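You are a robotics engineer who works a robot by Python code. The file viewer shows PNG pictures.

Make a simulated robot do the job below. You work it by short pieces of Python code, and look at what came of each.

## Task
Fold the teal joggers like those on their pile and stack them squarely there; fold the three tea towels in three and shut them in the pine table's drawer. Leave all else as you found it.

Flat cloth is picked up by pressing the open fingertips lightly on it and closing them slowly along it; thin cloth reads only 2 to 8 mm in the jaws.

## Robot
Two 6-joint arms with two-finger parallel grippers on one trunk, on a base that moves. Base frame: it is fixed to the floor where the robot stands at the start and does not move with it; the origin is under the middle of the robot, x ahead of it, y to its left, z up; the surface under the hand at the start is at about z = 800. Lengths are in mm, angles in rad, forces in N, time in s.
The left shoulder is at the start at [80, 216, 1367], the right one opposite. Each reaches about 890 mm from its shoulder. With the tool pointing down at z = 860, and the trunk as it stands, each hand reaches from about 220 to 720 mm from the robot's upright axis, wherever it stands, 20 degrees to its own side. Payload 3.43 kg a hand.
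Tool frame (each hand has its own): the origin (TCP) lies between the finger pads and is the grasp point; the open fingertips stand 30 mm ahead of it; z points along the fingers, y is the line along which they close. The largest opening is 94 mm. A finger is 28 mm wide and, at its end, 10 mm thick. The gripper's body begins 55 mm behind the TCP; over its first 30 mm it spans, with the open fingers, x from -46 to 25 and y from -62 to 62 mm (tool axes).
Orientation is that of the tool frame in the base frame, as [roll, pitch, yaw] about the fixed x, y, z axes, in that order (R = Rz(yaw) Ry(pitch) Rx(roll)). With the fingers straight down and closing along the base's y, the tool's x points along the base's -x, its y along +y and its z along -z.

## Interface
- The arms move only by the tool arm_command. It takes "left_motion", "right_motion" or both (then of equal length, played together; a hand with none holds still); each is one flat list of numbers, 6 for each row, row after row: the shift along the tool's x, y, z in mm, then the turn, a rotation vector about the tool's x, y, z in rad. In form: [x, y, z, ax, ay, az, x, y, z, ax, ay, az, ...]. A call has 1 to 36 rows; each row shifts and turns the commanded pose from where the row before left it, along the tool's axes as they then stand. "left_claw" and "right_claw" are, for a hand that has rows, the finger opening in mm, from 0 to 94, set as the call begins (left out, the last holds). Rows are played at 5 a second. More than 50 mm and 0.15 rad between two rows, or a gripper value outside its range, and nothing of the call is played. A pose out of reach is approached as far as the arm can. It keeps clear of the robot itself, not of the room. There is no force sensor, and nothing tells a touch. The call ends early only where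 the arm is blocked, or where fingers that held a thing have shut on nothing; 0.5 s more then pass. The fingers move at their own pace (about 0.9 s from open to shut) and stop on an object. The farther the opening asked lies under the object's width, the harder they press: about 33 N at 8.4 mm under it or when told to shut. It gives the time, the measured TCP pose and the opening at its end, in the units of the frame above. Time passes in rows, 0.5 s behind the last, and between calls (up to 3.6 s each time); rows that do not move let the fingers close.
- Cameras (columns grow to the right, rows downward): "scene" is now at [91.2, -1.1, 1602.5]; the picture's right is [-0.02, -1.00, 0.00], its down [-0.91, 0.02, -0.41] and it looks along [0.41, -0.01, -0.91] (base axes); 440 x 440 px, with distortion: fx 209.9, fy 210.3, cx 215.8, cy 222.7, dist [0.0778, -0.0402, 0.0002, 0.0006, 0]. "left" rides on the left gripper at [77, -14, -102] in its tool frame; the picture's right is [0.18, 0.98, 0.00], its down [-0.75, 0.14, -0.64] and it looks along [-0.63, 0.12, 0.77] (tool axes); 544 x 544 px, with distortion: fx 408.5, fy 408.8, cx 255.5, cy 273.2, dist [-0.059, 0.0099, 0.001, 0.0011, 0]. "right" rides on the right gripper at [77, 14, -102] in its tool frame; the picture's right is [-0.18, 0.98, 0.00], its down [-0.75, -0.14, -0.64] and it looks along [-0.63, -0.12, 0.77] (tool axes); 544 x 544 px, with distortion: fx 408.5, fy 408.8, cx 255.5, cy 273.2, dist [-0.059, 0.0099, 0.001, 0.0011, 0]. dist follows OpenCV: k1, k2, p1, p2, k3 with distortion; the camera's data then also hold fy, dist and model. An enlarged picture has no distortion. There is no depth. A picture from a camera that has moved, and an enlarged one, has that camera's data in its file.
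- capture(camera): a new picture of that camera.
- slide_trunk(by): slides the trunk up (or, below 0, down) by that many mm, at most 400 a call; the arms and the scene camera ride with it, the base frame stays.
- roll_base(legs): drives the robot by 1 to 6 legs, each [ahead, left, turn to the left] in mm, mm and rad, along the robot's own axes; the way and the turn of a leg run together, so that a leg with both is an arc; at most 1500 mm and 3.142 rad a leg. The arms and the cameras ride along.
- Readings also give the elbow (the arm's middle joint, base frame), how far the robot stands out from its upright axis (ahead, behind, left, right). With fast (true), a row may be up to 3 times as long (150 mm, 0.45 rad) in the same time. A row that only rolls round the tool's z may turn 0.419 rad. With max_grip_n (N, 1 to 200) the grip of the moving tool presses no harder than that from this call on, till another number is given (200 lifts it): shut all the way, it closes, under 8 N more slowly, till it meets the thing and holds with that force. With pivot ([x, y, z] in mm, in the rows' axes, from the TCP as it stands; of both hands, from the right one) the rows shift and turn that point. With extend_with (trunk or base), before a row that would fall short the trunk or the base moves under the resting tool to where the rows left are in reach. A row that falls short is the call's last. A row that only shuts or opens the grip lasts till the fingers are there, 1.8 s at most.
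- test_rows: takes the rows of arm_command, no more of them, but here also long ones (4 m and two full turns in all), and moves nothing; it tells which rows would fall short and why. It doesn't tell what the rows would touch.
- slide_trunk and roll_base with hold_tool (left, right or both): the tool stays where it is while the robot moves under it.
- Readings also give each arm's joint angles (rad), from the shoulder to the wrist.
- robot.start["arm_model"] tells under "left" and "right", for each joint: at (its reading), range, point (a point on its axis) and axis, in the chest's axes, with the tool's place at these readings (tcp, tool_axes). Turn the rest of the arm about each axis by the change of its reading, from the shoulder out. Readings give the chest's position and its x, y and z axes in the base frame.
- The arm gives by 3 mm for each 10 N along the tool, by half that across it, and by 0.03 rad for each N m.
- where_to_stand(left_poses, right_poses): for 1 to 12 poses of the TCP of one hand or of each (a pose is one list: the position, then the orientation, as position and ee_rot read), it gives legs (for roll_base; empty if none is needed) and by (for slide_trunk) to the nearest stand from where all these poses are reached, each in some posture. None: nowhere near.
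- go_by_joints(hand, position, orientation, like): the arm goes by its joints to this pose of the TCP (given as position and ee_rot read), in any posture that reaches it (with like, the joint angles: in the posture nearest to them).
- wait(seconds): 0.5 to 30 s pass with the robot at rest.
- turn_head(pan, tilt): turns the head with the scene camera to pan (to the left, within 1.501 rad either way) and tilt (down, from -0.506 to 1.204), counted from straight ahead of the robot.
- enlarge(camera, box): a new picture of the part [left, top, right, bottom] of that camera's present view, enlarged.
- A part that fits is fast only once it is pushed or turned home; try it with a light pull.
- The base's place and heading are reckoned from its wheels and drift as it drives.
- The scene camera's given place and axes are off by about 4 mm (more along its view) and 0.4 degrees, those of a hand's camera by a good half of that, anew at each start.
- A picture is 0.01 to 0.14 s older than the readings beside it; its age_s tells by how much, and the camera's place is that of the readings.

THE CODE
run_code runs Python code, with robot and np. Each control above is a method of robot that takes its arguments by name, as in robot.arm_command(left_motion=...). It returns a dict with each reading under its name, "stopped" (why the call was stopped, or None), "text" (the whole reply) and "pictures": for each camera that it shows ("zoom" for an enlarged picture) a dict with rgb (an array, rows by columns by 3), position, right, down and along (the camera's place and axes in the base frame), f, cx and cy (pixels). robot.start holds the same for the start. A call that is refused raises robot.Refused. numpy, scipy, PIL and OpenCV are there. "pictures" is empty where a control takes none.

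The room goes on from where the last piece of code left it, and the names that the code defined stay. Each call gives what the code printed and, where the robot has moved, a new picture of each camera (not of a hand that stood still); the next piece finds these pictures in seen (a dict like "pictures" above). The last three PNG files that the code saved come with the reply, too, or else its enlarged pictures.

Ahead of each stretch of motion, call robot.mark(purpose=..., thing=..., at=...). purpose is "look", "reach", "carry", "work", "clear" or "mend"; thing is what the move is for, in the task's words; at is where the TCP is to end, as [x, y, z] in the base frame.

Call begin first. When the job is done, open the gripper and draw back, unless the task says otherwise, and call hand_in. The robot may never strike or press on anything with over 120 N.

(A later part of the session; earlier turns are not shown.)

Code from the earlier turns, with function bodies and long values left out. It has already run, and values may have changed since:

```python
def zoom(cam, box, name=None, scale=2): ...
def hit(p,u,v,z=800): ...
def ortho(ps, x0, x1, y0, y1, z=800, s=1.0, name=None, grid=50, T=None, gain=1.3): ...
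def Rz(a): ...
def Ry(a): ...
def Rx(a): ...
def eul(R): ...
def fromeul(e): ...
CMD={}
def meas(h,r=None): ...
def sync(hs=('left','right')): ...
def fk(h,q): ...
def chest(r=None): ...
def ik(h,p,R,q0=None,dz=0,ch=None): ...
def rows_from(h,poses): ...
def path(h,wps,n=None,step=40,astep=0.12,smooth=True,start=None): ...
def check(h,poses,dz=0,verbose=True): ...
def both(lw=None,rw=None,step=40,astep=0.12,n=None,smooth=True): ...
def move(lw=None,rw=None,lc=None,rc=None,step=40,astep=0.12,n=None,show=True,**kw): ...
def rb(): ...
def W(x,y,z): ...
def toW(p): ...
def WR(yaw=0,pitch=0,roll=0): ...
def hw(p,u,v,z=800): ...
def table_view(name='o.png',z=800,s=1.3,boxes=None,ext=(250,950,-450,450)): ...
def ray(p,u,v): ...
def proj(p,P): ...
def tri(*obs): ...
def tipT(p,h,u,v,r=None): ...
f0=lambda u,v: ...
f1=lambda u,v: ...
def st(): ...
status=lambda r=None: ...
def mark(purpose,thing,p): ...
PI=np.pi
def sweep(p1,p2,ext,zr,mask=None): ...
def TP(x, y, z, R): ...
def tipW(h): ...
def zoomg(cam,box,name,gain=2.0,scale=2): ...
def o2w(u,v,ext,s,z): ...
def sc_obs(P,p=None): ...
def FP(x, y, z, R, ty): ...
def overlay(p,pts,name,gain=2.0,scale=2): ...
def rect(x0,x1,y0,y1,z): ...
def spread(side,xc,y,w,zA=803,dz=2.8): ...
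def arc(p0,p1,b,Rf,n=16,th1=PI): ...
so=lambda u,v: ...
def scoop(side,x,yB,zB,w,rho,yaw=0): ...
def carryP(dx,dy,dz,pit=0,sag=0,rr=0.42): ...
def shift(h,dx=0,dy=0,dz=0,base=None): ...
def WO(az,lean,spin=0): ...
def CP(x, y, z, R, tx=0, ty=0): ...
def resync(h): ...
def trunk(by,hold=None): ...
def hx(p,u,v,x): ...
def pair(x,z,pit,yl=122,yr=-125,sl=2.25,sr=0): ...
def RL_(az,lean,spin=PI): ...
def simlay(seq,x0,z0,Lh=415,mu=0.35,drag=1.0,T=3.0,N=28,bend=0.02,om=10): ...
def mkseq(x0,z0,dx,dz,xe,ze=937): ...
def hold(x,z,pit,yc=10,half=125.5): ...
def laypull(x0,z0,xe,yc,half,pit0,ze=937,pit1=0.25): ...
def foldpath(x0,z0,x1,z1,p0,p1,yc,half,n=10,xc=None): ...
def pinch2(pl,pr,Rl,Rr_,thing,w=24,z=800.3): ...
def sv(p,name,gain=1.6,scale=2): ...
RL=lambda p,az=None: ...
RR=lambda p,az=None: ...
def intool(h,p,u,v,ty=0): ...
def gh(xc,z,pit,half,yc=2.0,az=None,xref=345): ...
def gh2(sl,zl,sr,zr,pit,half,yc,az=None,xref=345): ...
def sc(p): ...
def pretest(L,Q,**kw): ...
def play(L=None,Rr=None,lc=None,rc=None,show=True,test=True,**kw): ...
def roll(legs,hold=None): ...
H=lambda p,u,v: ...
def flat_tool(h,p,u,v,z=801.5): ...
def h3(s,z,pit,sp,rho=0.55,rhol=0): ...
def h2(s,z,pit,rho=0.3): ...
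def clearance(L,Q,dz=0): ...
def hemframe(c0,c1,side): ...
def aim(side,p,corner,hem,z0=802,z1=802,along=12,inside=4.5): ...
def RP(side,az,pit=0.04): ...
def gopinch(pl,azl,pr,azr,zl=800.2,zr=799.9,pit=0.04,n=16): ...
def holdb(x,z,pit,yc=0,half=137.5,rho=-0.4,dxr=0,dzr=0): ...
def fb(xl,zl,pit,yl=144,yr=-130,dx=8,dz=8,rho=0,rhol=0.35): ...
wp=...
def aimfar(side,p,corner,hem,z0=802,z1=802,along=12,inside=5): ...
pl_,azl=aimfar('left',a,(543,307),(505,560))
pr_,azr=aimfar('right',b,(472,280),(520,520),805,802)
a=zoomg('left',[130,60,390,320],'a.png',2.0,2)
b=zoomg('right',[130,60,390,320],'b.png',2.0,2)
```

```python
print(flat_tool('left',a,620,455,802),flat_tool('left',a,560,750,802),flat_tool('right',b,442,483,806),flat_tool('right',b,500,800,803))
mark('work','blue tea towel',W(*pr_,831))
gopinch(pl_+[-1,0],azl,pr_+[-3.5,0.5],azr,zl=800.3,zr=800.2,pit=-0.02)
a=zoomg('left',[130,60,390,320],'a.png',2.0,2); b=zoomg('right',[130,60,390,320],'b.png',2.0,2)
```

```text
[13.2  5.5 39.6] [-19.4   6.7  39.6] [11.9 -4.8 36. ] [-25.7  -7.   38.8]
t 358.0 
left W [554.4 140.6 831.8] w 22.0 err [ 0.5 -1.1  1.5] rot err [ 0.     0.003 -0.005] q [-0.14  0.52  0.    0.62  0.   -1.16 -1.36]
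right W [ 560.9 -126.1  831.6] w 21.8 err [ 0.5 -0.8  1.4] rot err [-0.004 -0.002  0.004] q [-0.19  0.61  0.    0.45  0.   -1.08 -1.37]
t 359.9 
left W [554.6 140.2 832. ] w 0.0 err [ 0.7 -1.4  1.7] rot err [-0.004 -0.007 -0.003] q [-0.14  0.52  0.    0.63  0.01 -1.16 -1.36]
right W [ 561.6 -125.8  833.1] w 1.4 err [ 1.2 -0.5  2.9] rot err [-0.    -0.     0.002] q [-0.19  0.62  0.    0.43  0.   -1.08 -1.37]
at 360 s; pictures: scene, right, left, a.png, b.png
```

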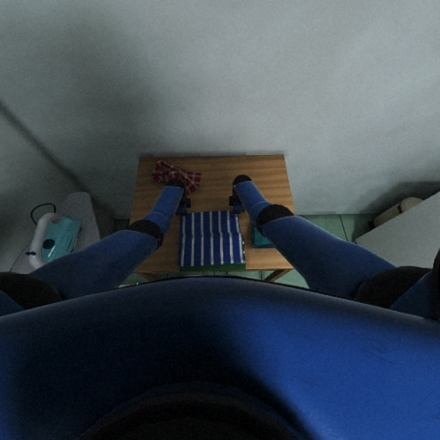

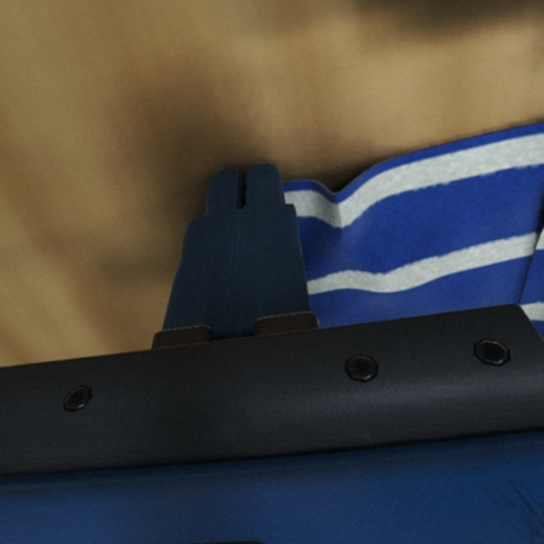

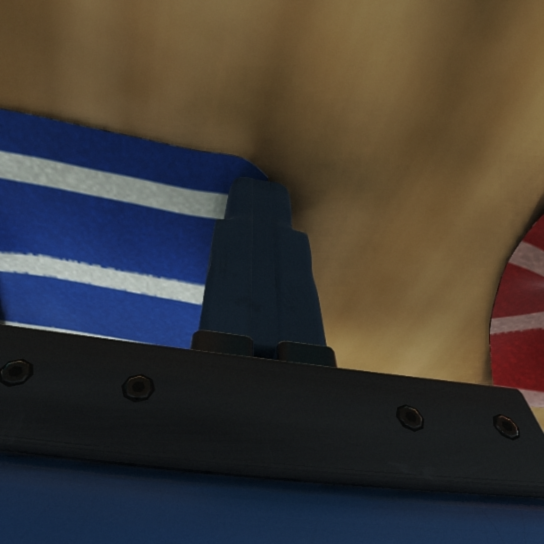

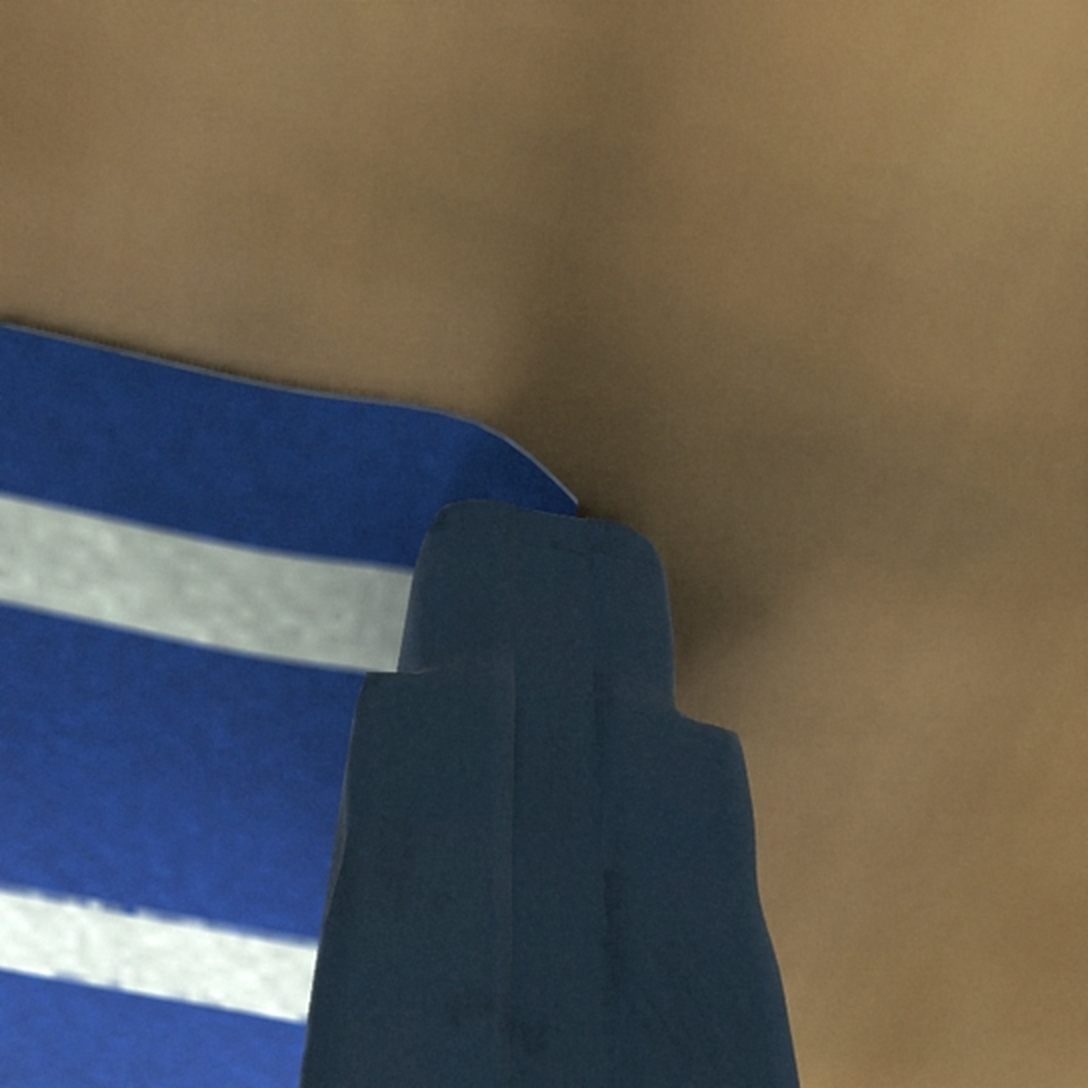

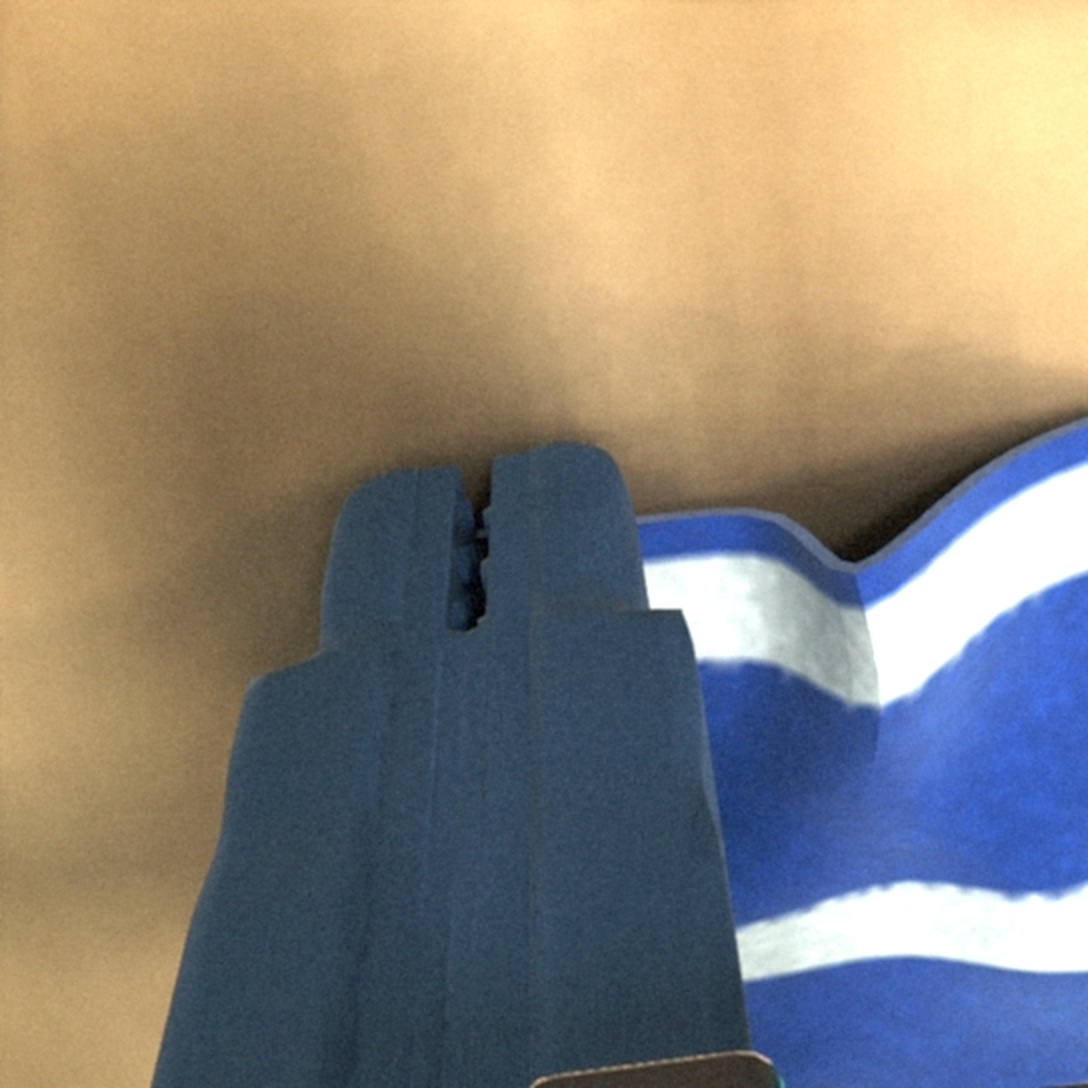

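```python
mark('mend','blue tea towel',W(552,146,842))
azD=0.064+0.6
play([TP(553.3,141.6,807,RP('left',azl,-0.02))],None,show=False)
move([TP(552,146,812,RP('left',azD,-0.06))],None,lc=25,astep=0.13,max_grip_n=200)
a=zoomg('left',[130,60,390,320],'a.png',2.0,2)
```

```text
t 362.7 
left W [553.  146.  842.3] w 25.0 err [-0.4 -1.1  0.4] rot err [-0.002 -0.003  0.001] q [-0.12  0.5   0.    0.69  0.04 -1.23 -0.8 ]
right W [ 562.  -126.   832.9] w 2.0 err [ 1.5 -0.7  2.7] rot err [ 0.005 -0.002  0.002] q [-0.19  0.62  0.    0.44  0.01 -1.08 -1.38]
at 363 s; pictures: scene, left, a.png
```

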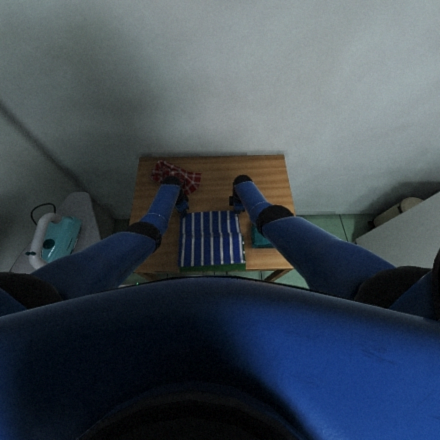

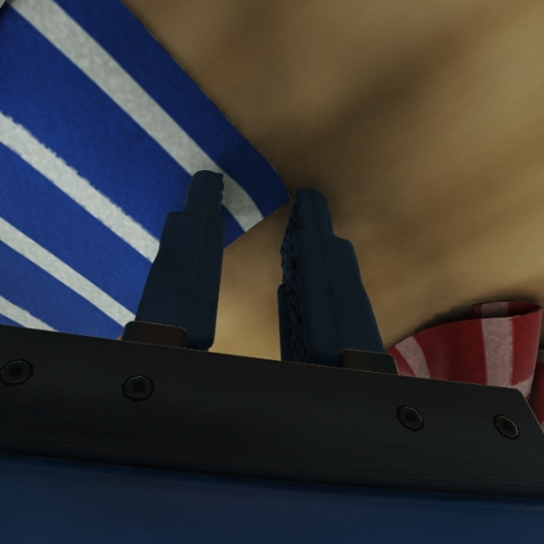

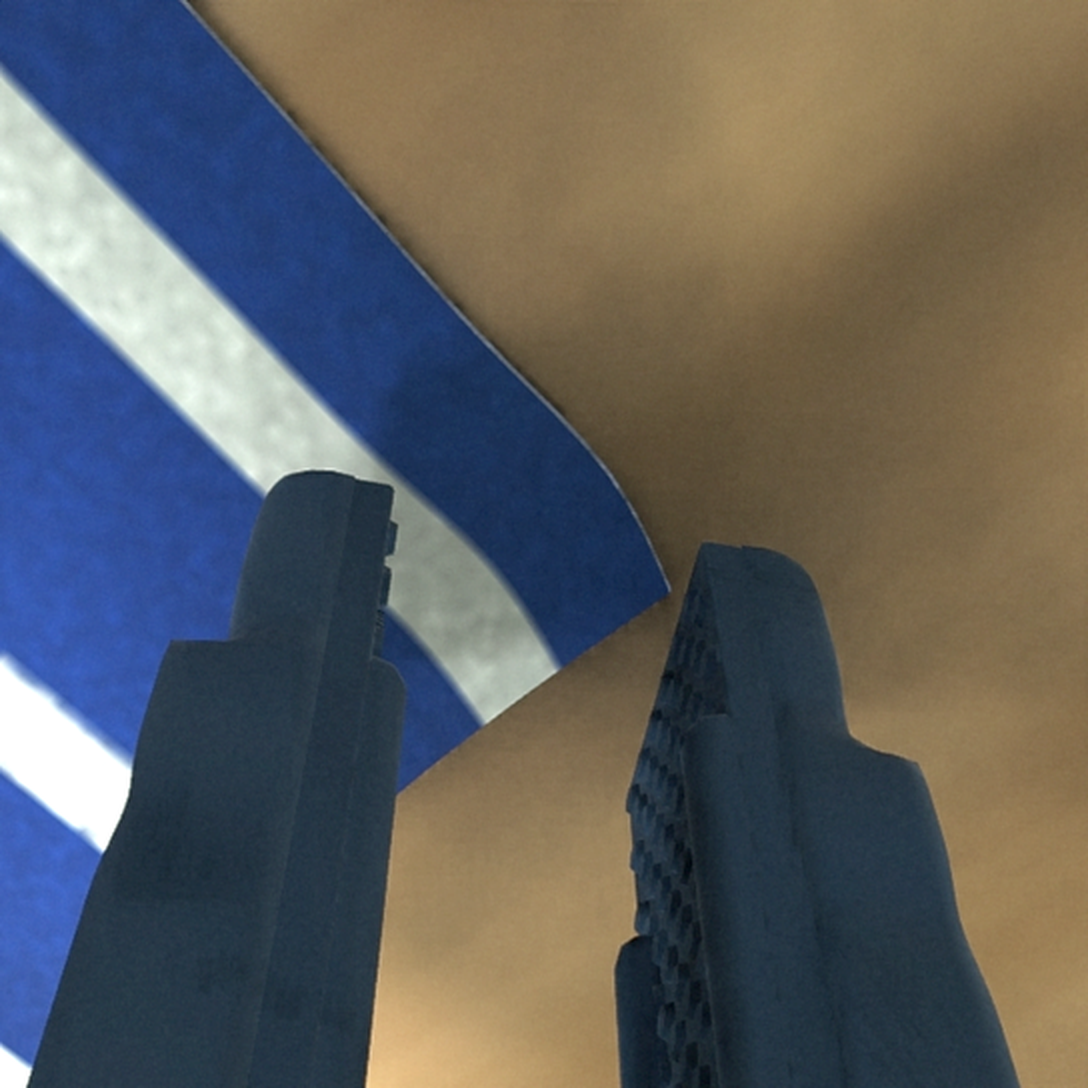

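```python
c=zoomg('scene',[170,200,200,225],'c.png',2.0,2)
a2=zoomg('left',[230,140,320,230],'a.png',2.6,2)
print(flat_tool('left',a,668,590,802),hw(a,668/2,590/2,802),hw(a,668/2,590/2,807),hw(a,400/2,245/2,802),hw(a,190/2,5/2,802),hw(a,410/2,785/2,802))
```

```text
[ 0.8 13.3 39.6] [561.3 153.4 802. ] [559.  155.1 807. ] [521.4 156.2 802. ] [497.7 156.4 802. ] [562.3 118.2 802. ]
at 363 s; pictures: c.png, a.png
```

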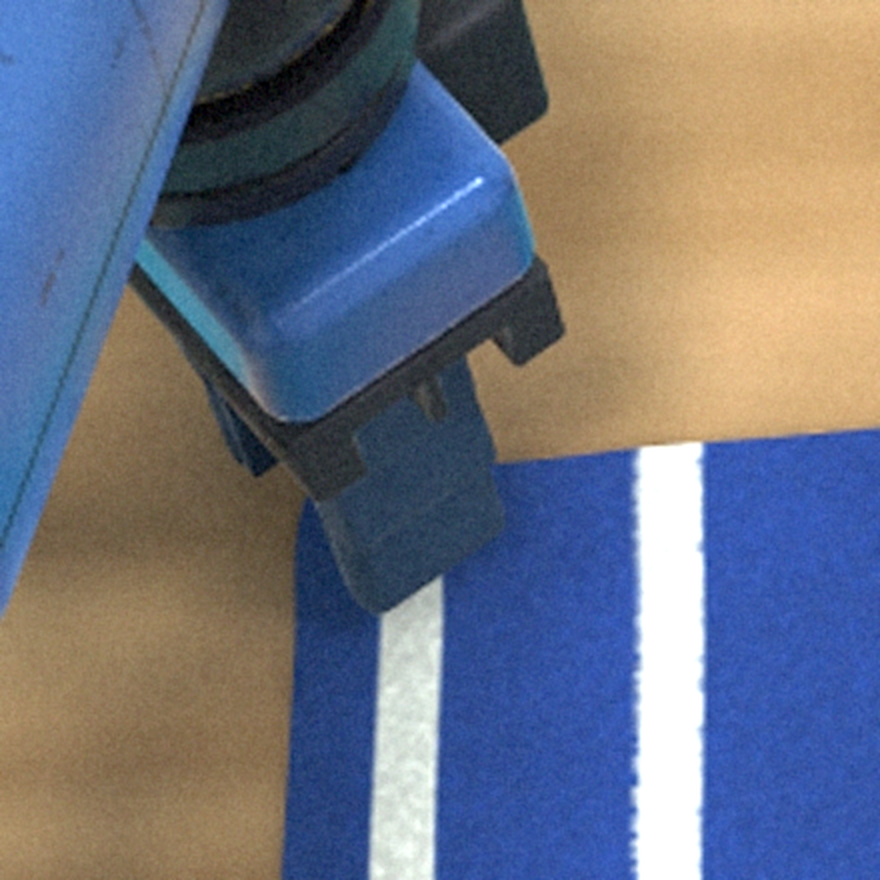

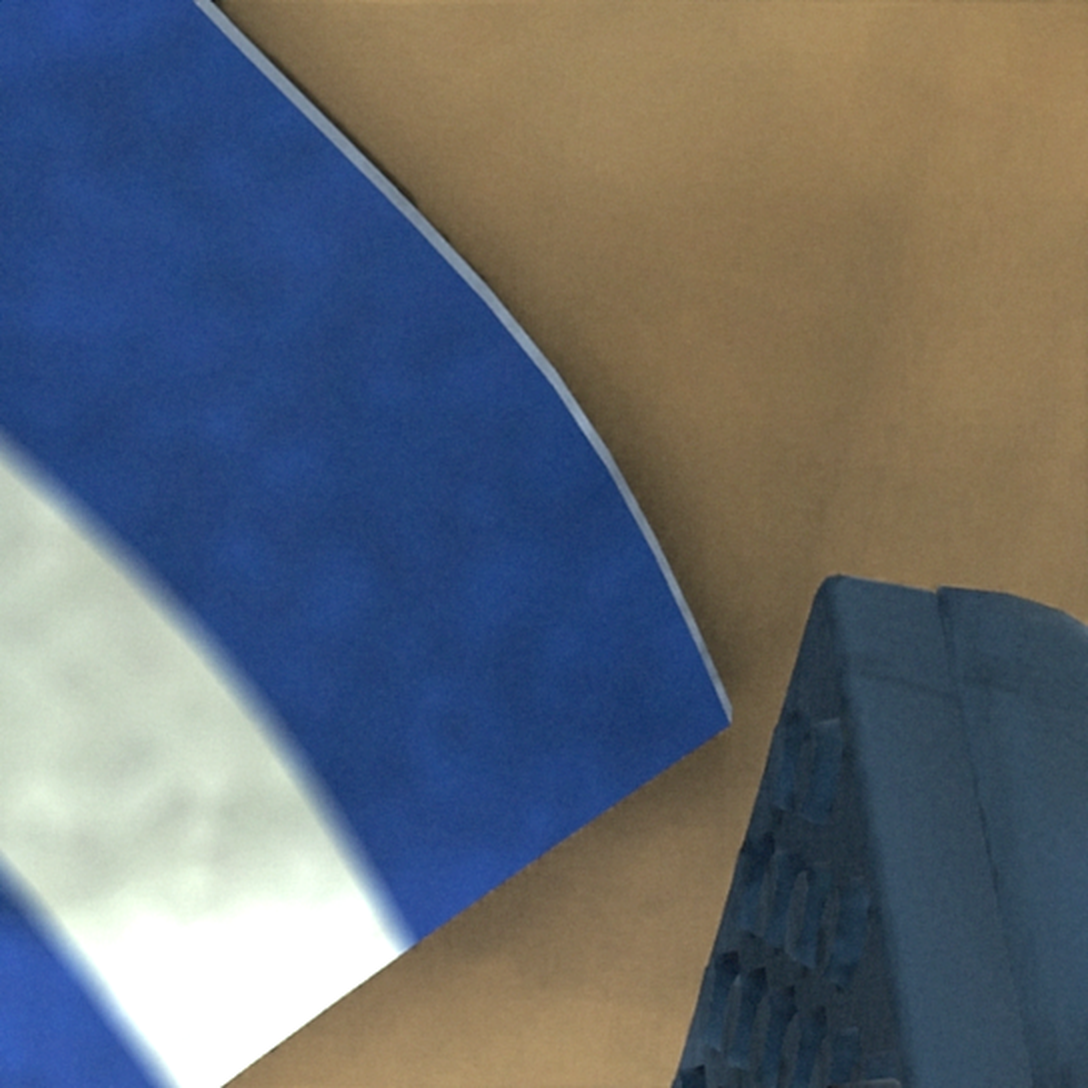

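```python
nD=np.array([np.cos(azD),np.sin(azD)]); pD=np.array([552,146])+6*nD
move([TP(*pD,810,RP('left',azD,-0.06))],None,step=8,show=False)
gopinch(pD,azD,None,0,zl=799.8,pit=-0.06)
a=zoomg('left',[130,60,390,320],'a.png',2.0,2)
```

```text
t 364.1 
left W [558.2 150.  831.6] w 24.8 err [ 0.1 -0.8  1.9] rot err [-0.001 -0.005 -0.003] q [-0.11  0.57  0.    0.52  0.05 -1.13 -0.82]
right W [ 561.5 -126.2  833.2] w 2.0 err [ 1.1 -0.9  3. ] rot err [ 0.004 -0.004  0.002] q [-0.19  0.62  0.    0.44  0.01 -1.08 -1.38]
t 366.1 
left W [558.4 149.2 831.8] w 2.0 err [ 0.3 -1.6  2.1] rot err [-0.005 -0.001 -0.003] q [-0.1   0.57  0.    0.52  0.05 -1.14 -0.82]
right W [ 561.7 -125.9  833.1] w 2.0 err [ 1.3 -0.6  2.9] rot err [ 0.003 -0.003  0.002] q [-0.19  0.62  0.    0.44  0.01 -1.08 -1.38]
at 366 s; pictures: scene, left, a.png
```

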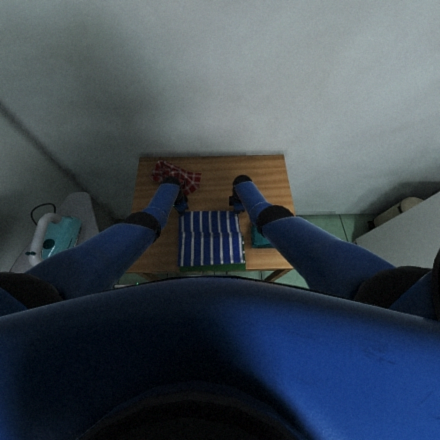

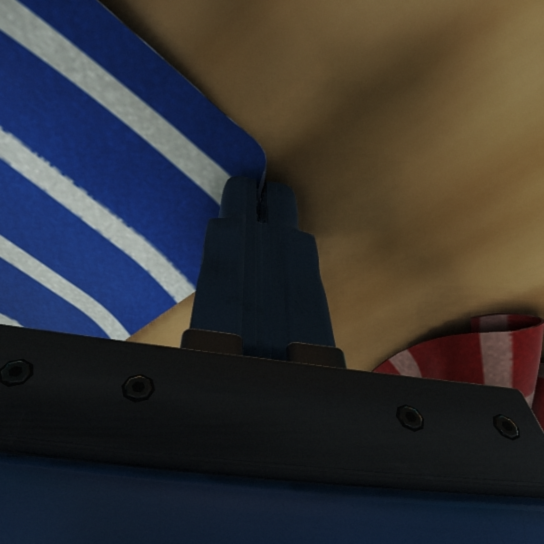

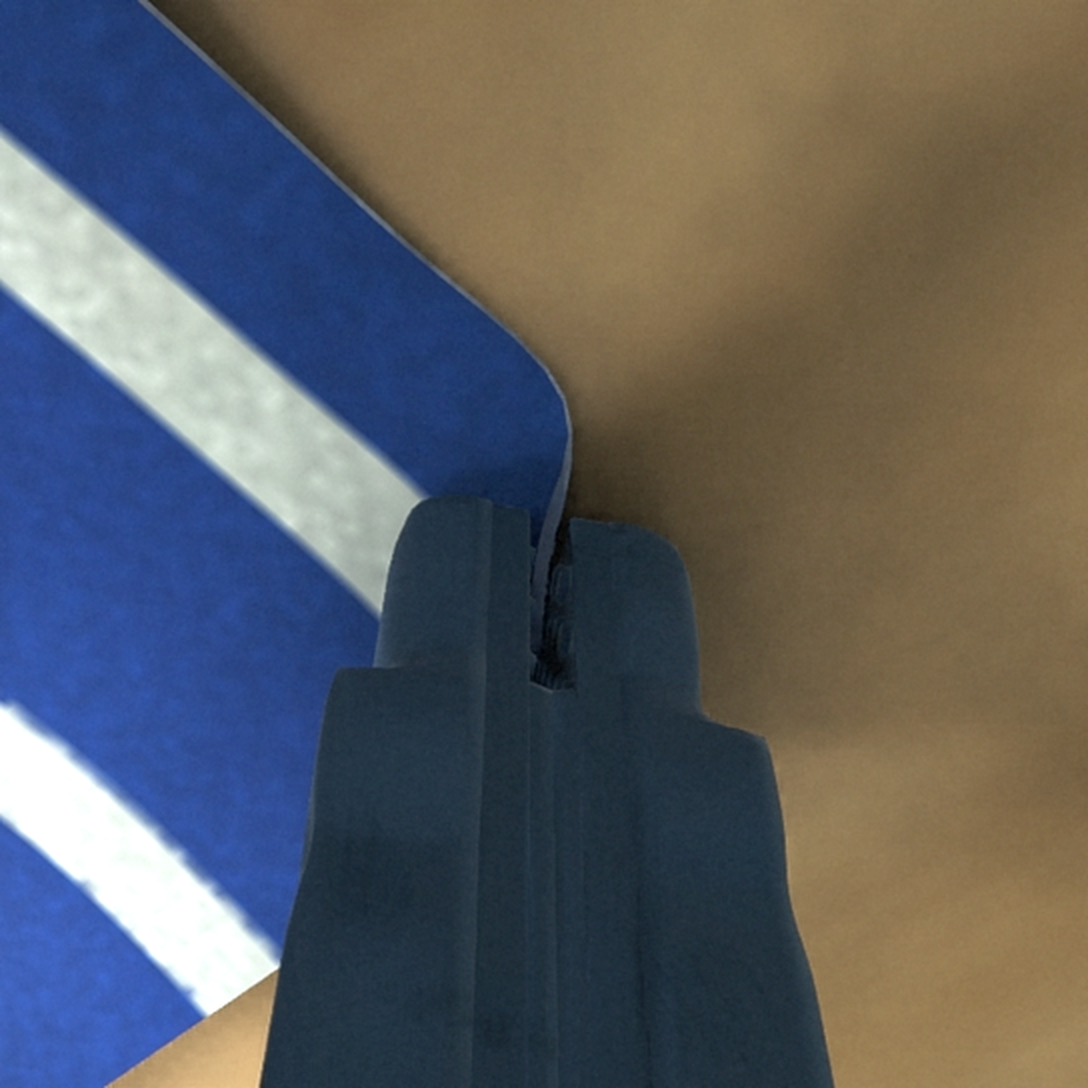

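```python
def f2pose(th,pit,rl=112,rr=120,cl=437,cr=445,rhol=-0.4,azl_=0.03,yl=147,yr=-126,zc=817):
    t=np.radians(th)
    return (TP(cl+rl*np.cos(t),yl,zc+rl*np.sin(t),WO(azl_,pit,-PI/2)@Ry(rhol)),TP(cr+rr*np.cos(t),yr,zc+rr*np.sin(t),WO(0.03,pit,PI/2)))
wp=[f2pose(10,-0.08,119,116,rhol=-0.08,azl_=0.55,yl=150,yr=-125.5),f2pose(35,-0.08,114,117,rhol=-0.22,azl_=0.33,yl=149,yr=-125.5),f2pose(62,0.05,112,119,rhol=-0.35,azl_=0.12,yl=148,yr=-126),
    f2pose(90,0.25,111,119,yl=147,yr=-126.5),f2pose(118,0.48,112,120,yl=146,yr=-127.5),f2pose(144,0.68,114,122,yl=145,yr=-128.5),f2pose(164,0.78,116,124,yl=144,yr=-129.5),f2pose(175,0.8,117,125,yl=144,yr=-129.5)]
L,Q=both([w[0] for w in wp],[w[1] for w in wp],26,0.12); print(len(L),check('left',L)[0],check('right',Q)[0],pretest(L,Q))
mark('work','blue tea towel',Q[-1][0])
play(L,Q,lc=0,rc=0,max_grip_n=32)
a=zoomg('left',[60,0,480,400],'a.png',1.8,2); b=zoomg('right',[60,0,480,400],'b.png',1.8,2)
c=zoomg('scene',[170,205,260,290],'c.png',1.6,2)
```

```text
19 2.819659813751055e-12 1.0526645466274309e-11 every row is in reach
t 370.5 
left W [301.  154.7 845.4] w 1.8 err [ 0.7 -0.4 -1. ] rot err [ 0.001  0.001 -0.005] q [ 0.21 -0.57  0.    1.6   1.11 -0.59 -2.74]
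right W [ 299.3 -131.3  848.8] w 1.1 err [ 0.3 -1.1  0. ] rot err [-0.004  0.001  0.003] q [-0.82 -0.54  0.    1.64 -0.91 -0.7  -0.19]
at 371 s; pictures: scene, right, left, a.png, b.png, c.png
```

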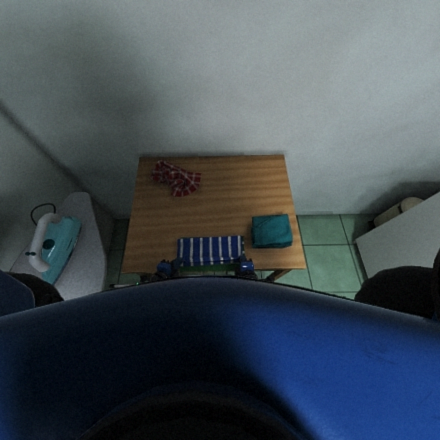

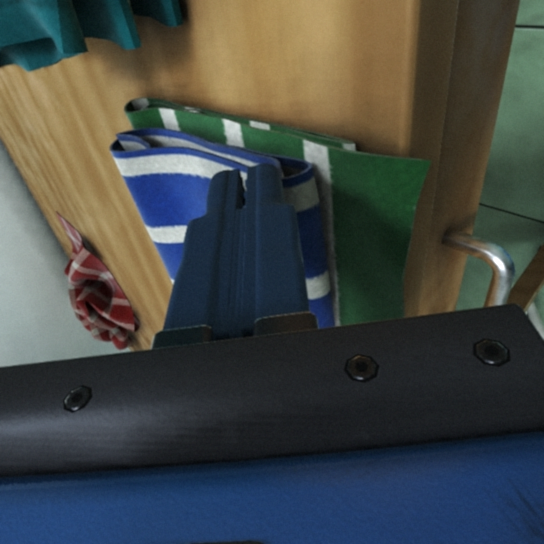

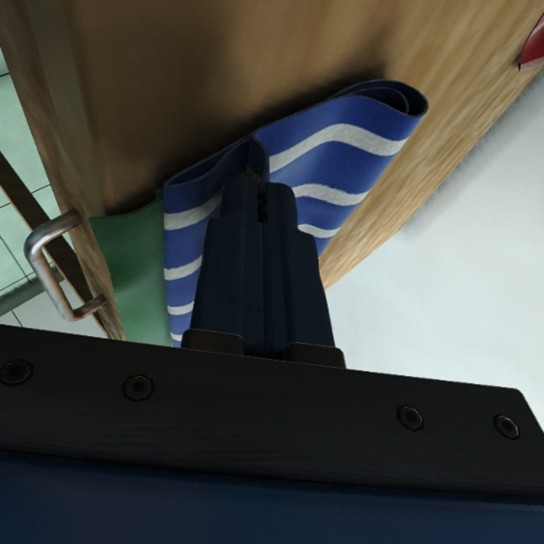

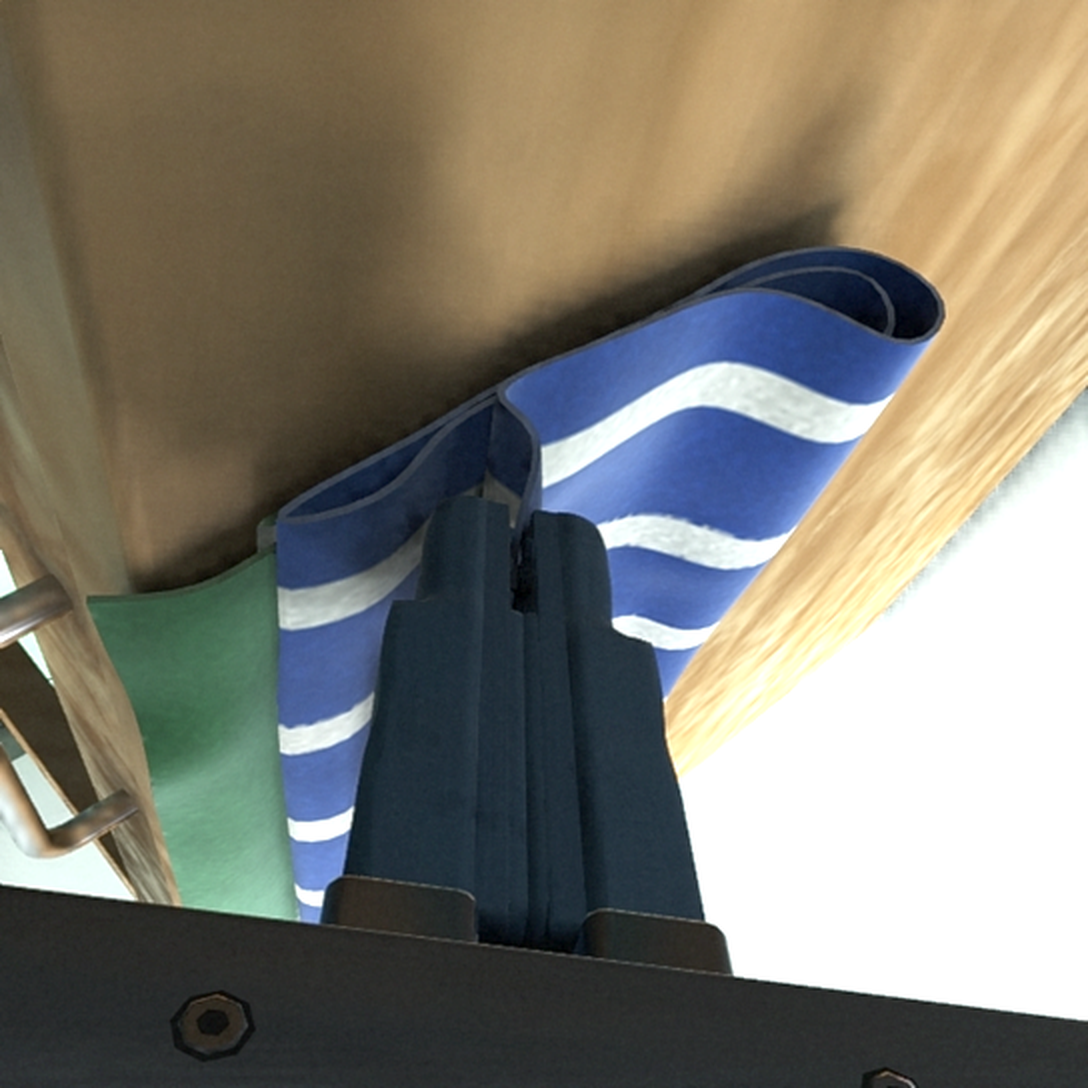

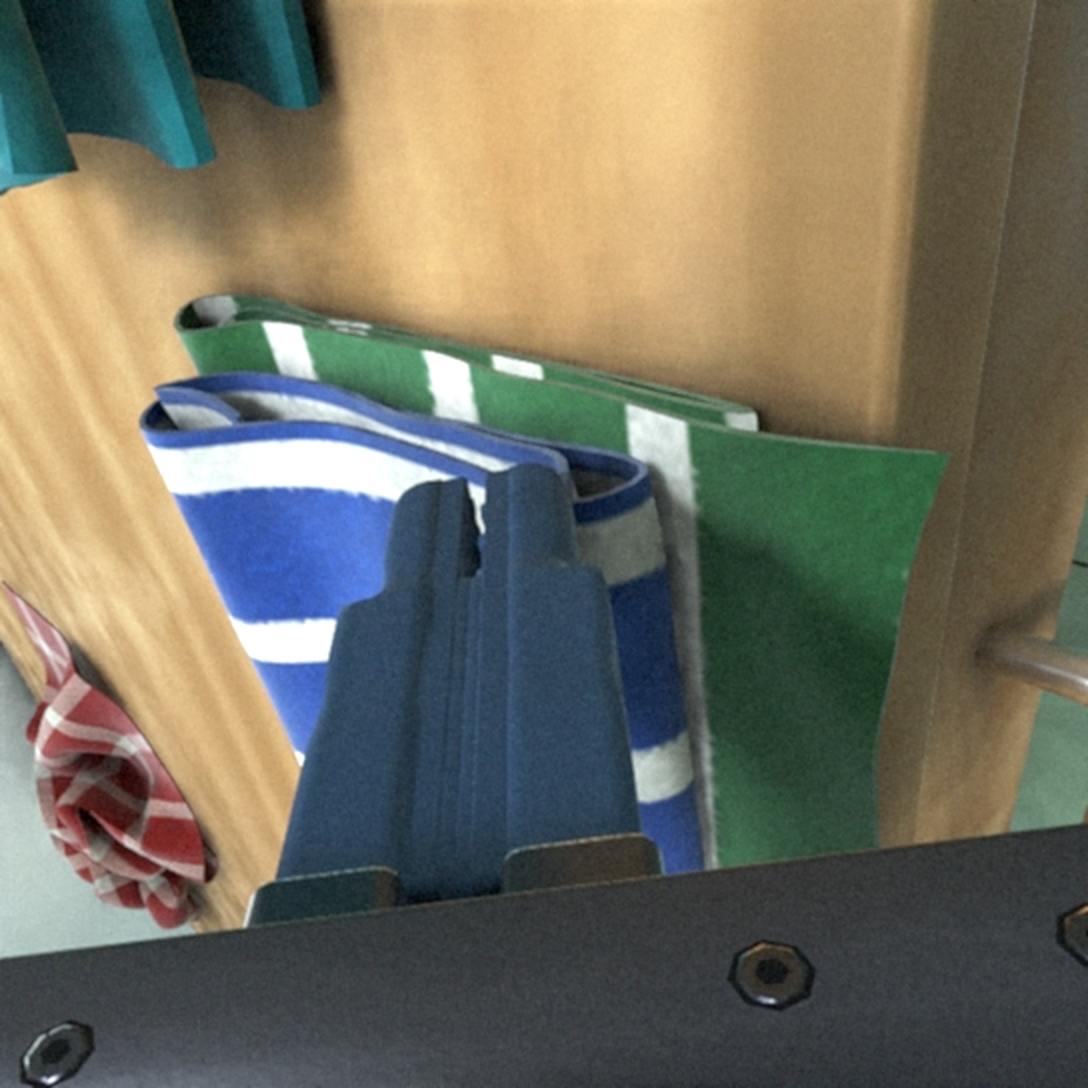

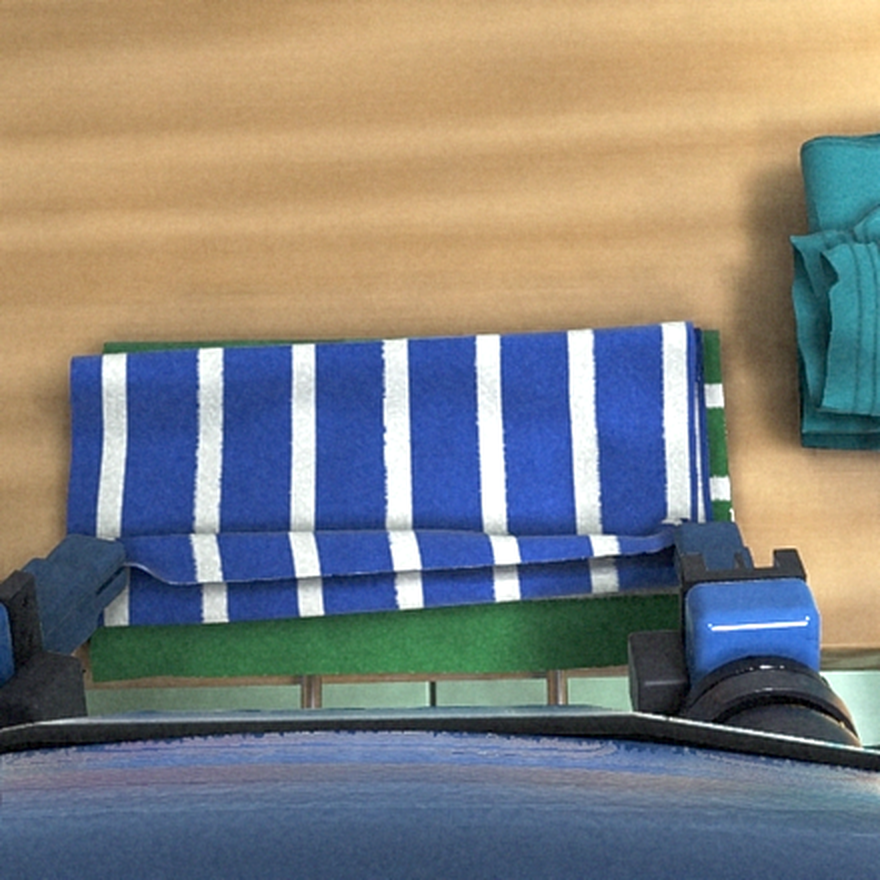

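```python
print(tipW('left'),tipW('right'))
wl=TP(299,143,824,WO(0.03,0.78,-PI/2)@Ry(-0.4)); wr=TP(307,-130.5,825,WO(0.03,0.76,PI/2))
move([wl],[wr],step=8)
a=zoomg('left',[60,0,480,400],'a.png',1.8,1); b=zoomg('right',[60,0,480,400],'b.png',1.8,1)
c=zoomg('scene',[170,205,260,290],'c.png',1.6,2)
```

```text
[321.1 143.6 826.1] [ 320.8 -130.6  827.9]
t 371.7 
left W [279.7 153.1 843.4] w 1.8 err [ 0.5 -1.  -0.2] rot err [ 0.001  0.002 -0.003] q [ 0.24 -0.61  0.    1.62  1.11 -0.61 -2.77]
right W [ 286.  -132.6  846.5] w 1.1 err [-0.3 -1.5 -0.2] rot err [0.    0.    0.004] q [-0.86 -0.56  0.    1.66 -0.86 -0.73 -0.2 ]
at 372 s; pictures: scene, right, left, a.png, b.png, c.png
```

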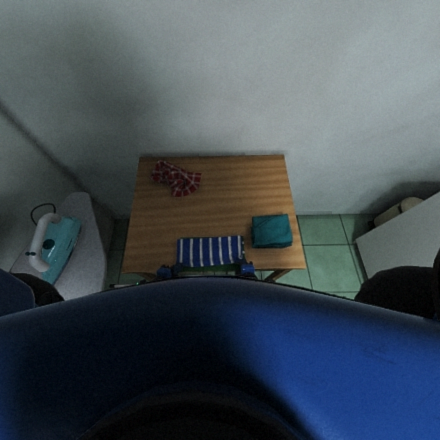

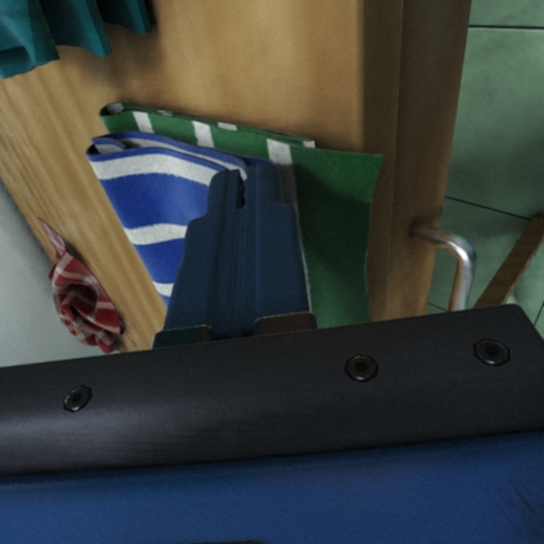

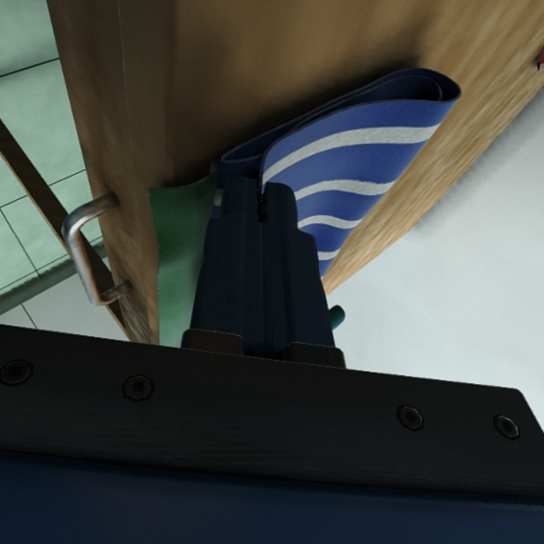

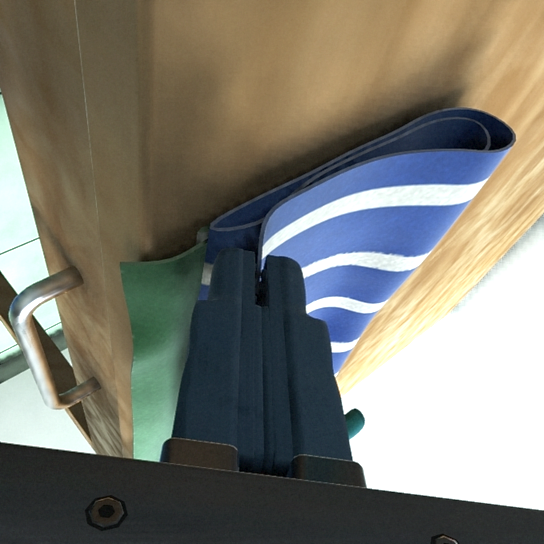

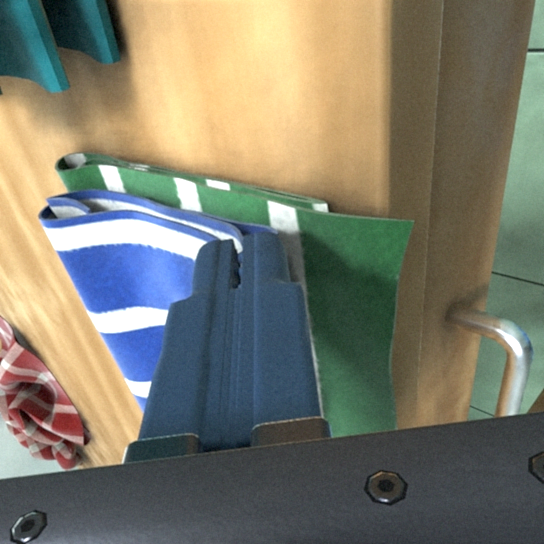

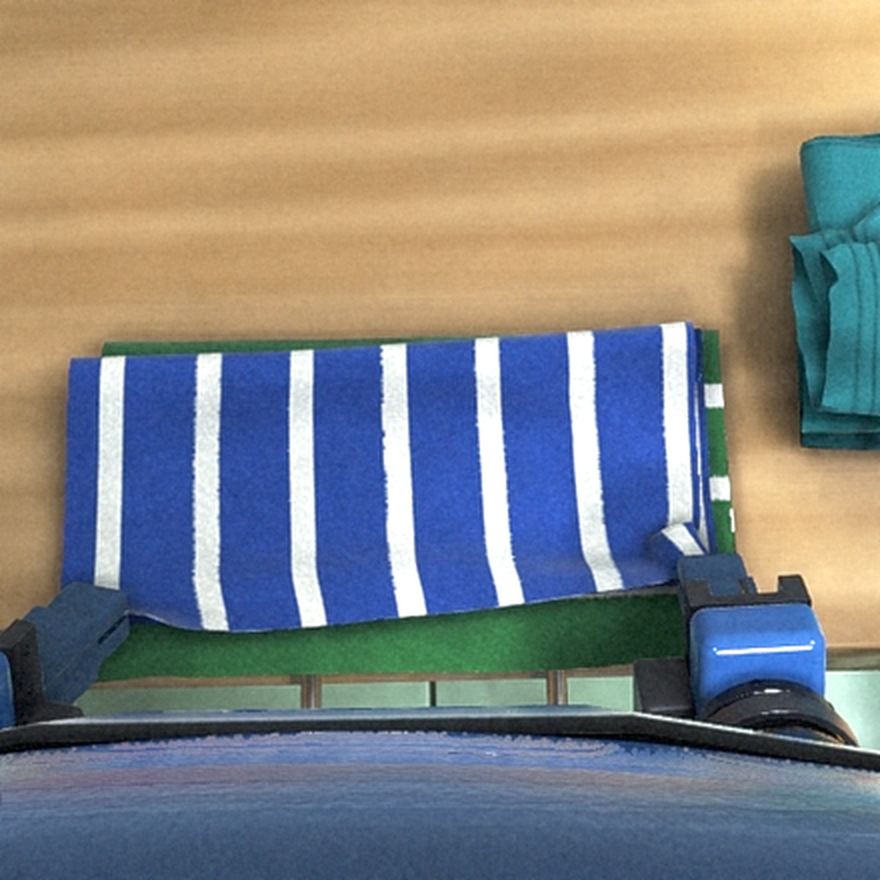

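```python
c=zoomg('scene',[225,245,255,272],'c.png',1.8,2)
b=zoomg('right',[150,110,330,260],'b.png',2.2,2)
```

```text
at 372 s; pictures: c.png, b.png
```

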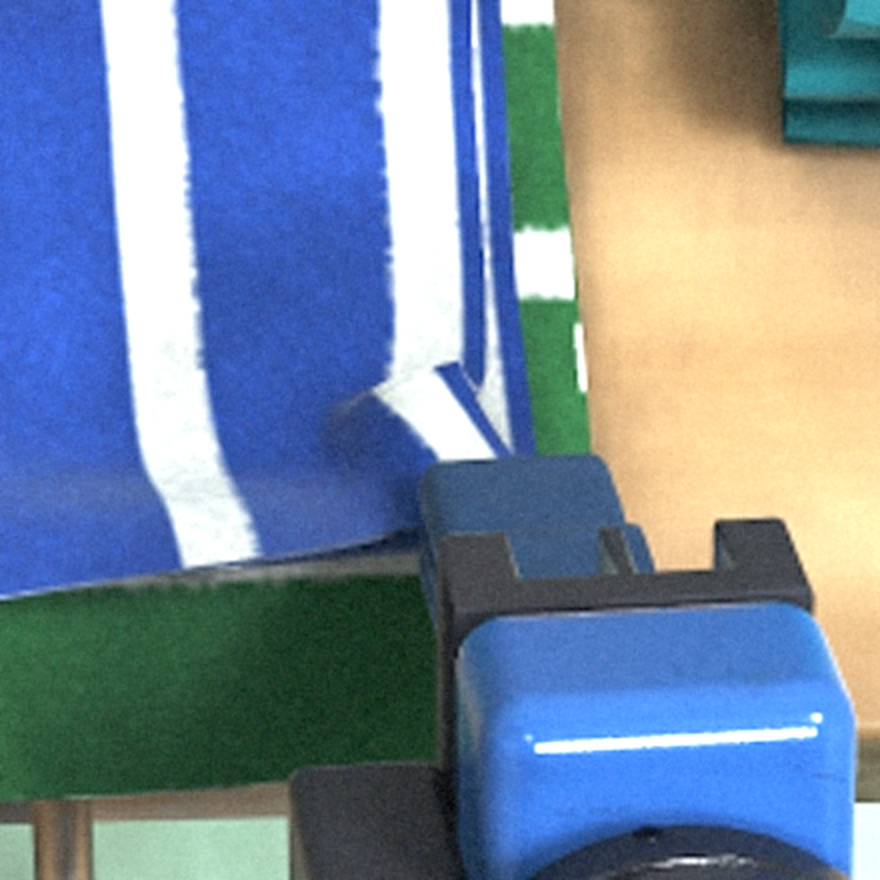

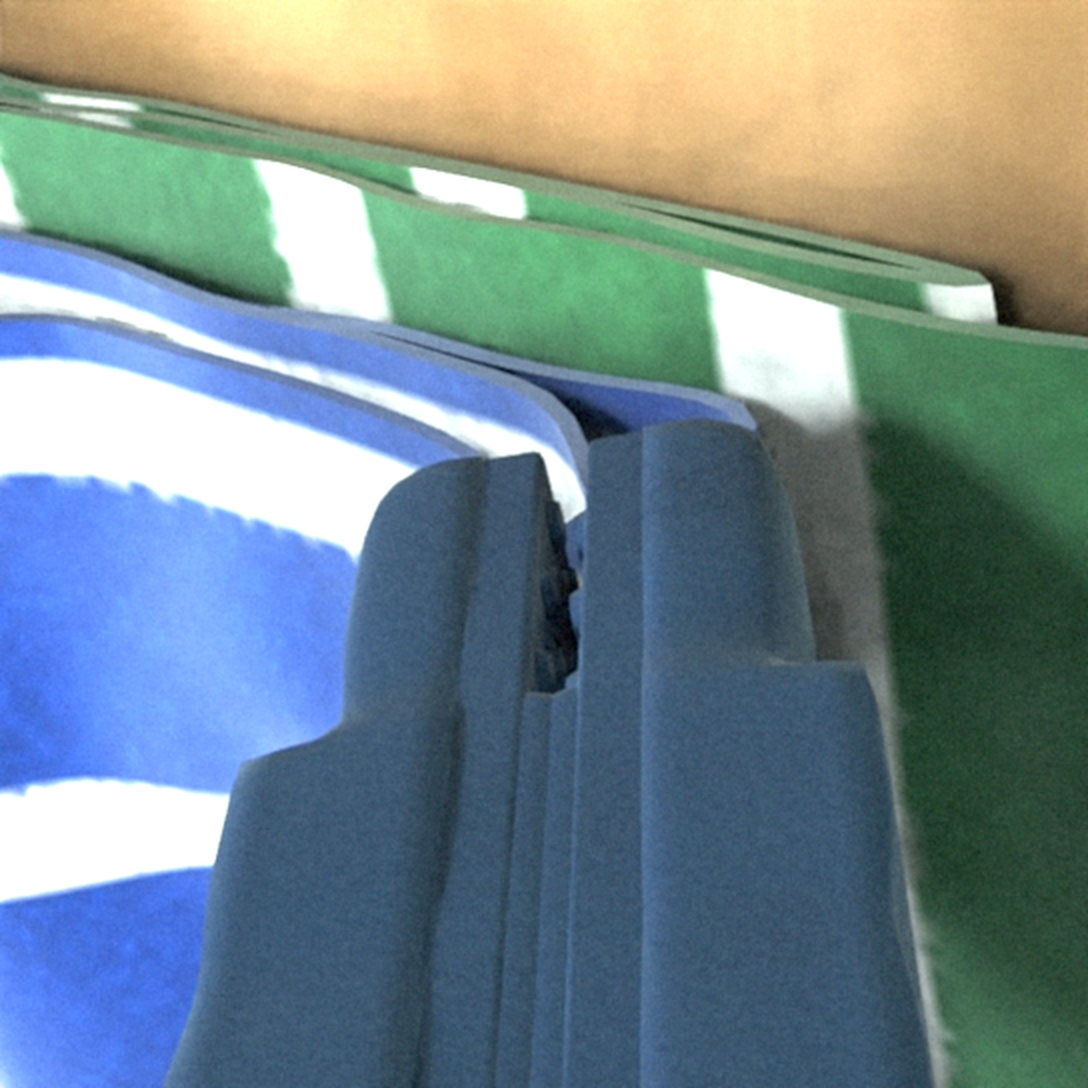

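```python
wl=TP(297,142.5,824,WO(0.03,0.74,-PI/2)@Ry(-0.4)); wr=TP(297,-131,824,WO(0.03,0.68,PI/2))
move([wl],[wr],step=6,show=False)
mark('clear','blue tea towel',W(380,-110,900))
play([CMD['left']],[CMD['right']],lc=14,rc=14,max_grip_n=200,show=False)
move([TP(276,148,826,WO(0.03,0.55,-PI/2)@Ry(-0.35)),TP(278,148,858,WO(0.03,0.4,-PI/2)@Ry(-0.2)),TP(380,125,875,WO(0.03,0.1,-PI/2))],
     [TP(281,-131,826,WO(0.03,0.52,PI/2)),TP(283,-130,858,WO(0.03,0.38,PI/2)),TP(385,-108,875,WO(0.03,0.1,PI/2))],step=26)
a=zoomg('left',[0,0,544,400],'a.png',1.8,2); b=zoomg('right',[0,0,544,400],'b.png',1.8,2)
c=zoomg('scene',[170,205,260,290],'c.png',1.6,2)
```

```text
t 375.9 
left W [377.1 123.8 905.1] w 13.9 err [ 0.1 -1.1  0.2] rot err [-0.004  0.001 -0.004] q [-0.3  -0.17  0.    1.78 -0.03 -1.51 -1.23]
right W [ 381.9 -109.2  905.2] w 14.0 err [-0.1 -1.1  0.3] rot err [0.001 0.004 0.003] q [-0.36 -0.13  0.    1.74 -0.03 -1.52 -1.25]
at 376 s; pictures: scene, right, left, a.png, b.png, c.png
```

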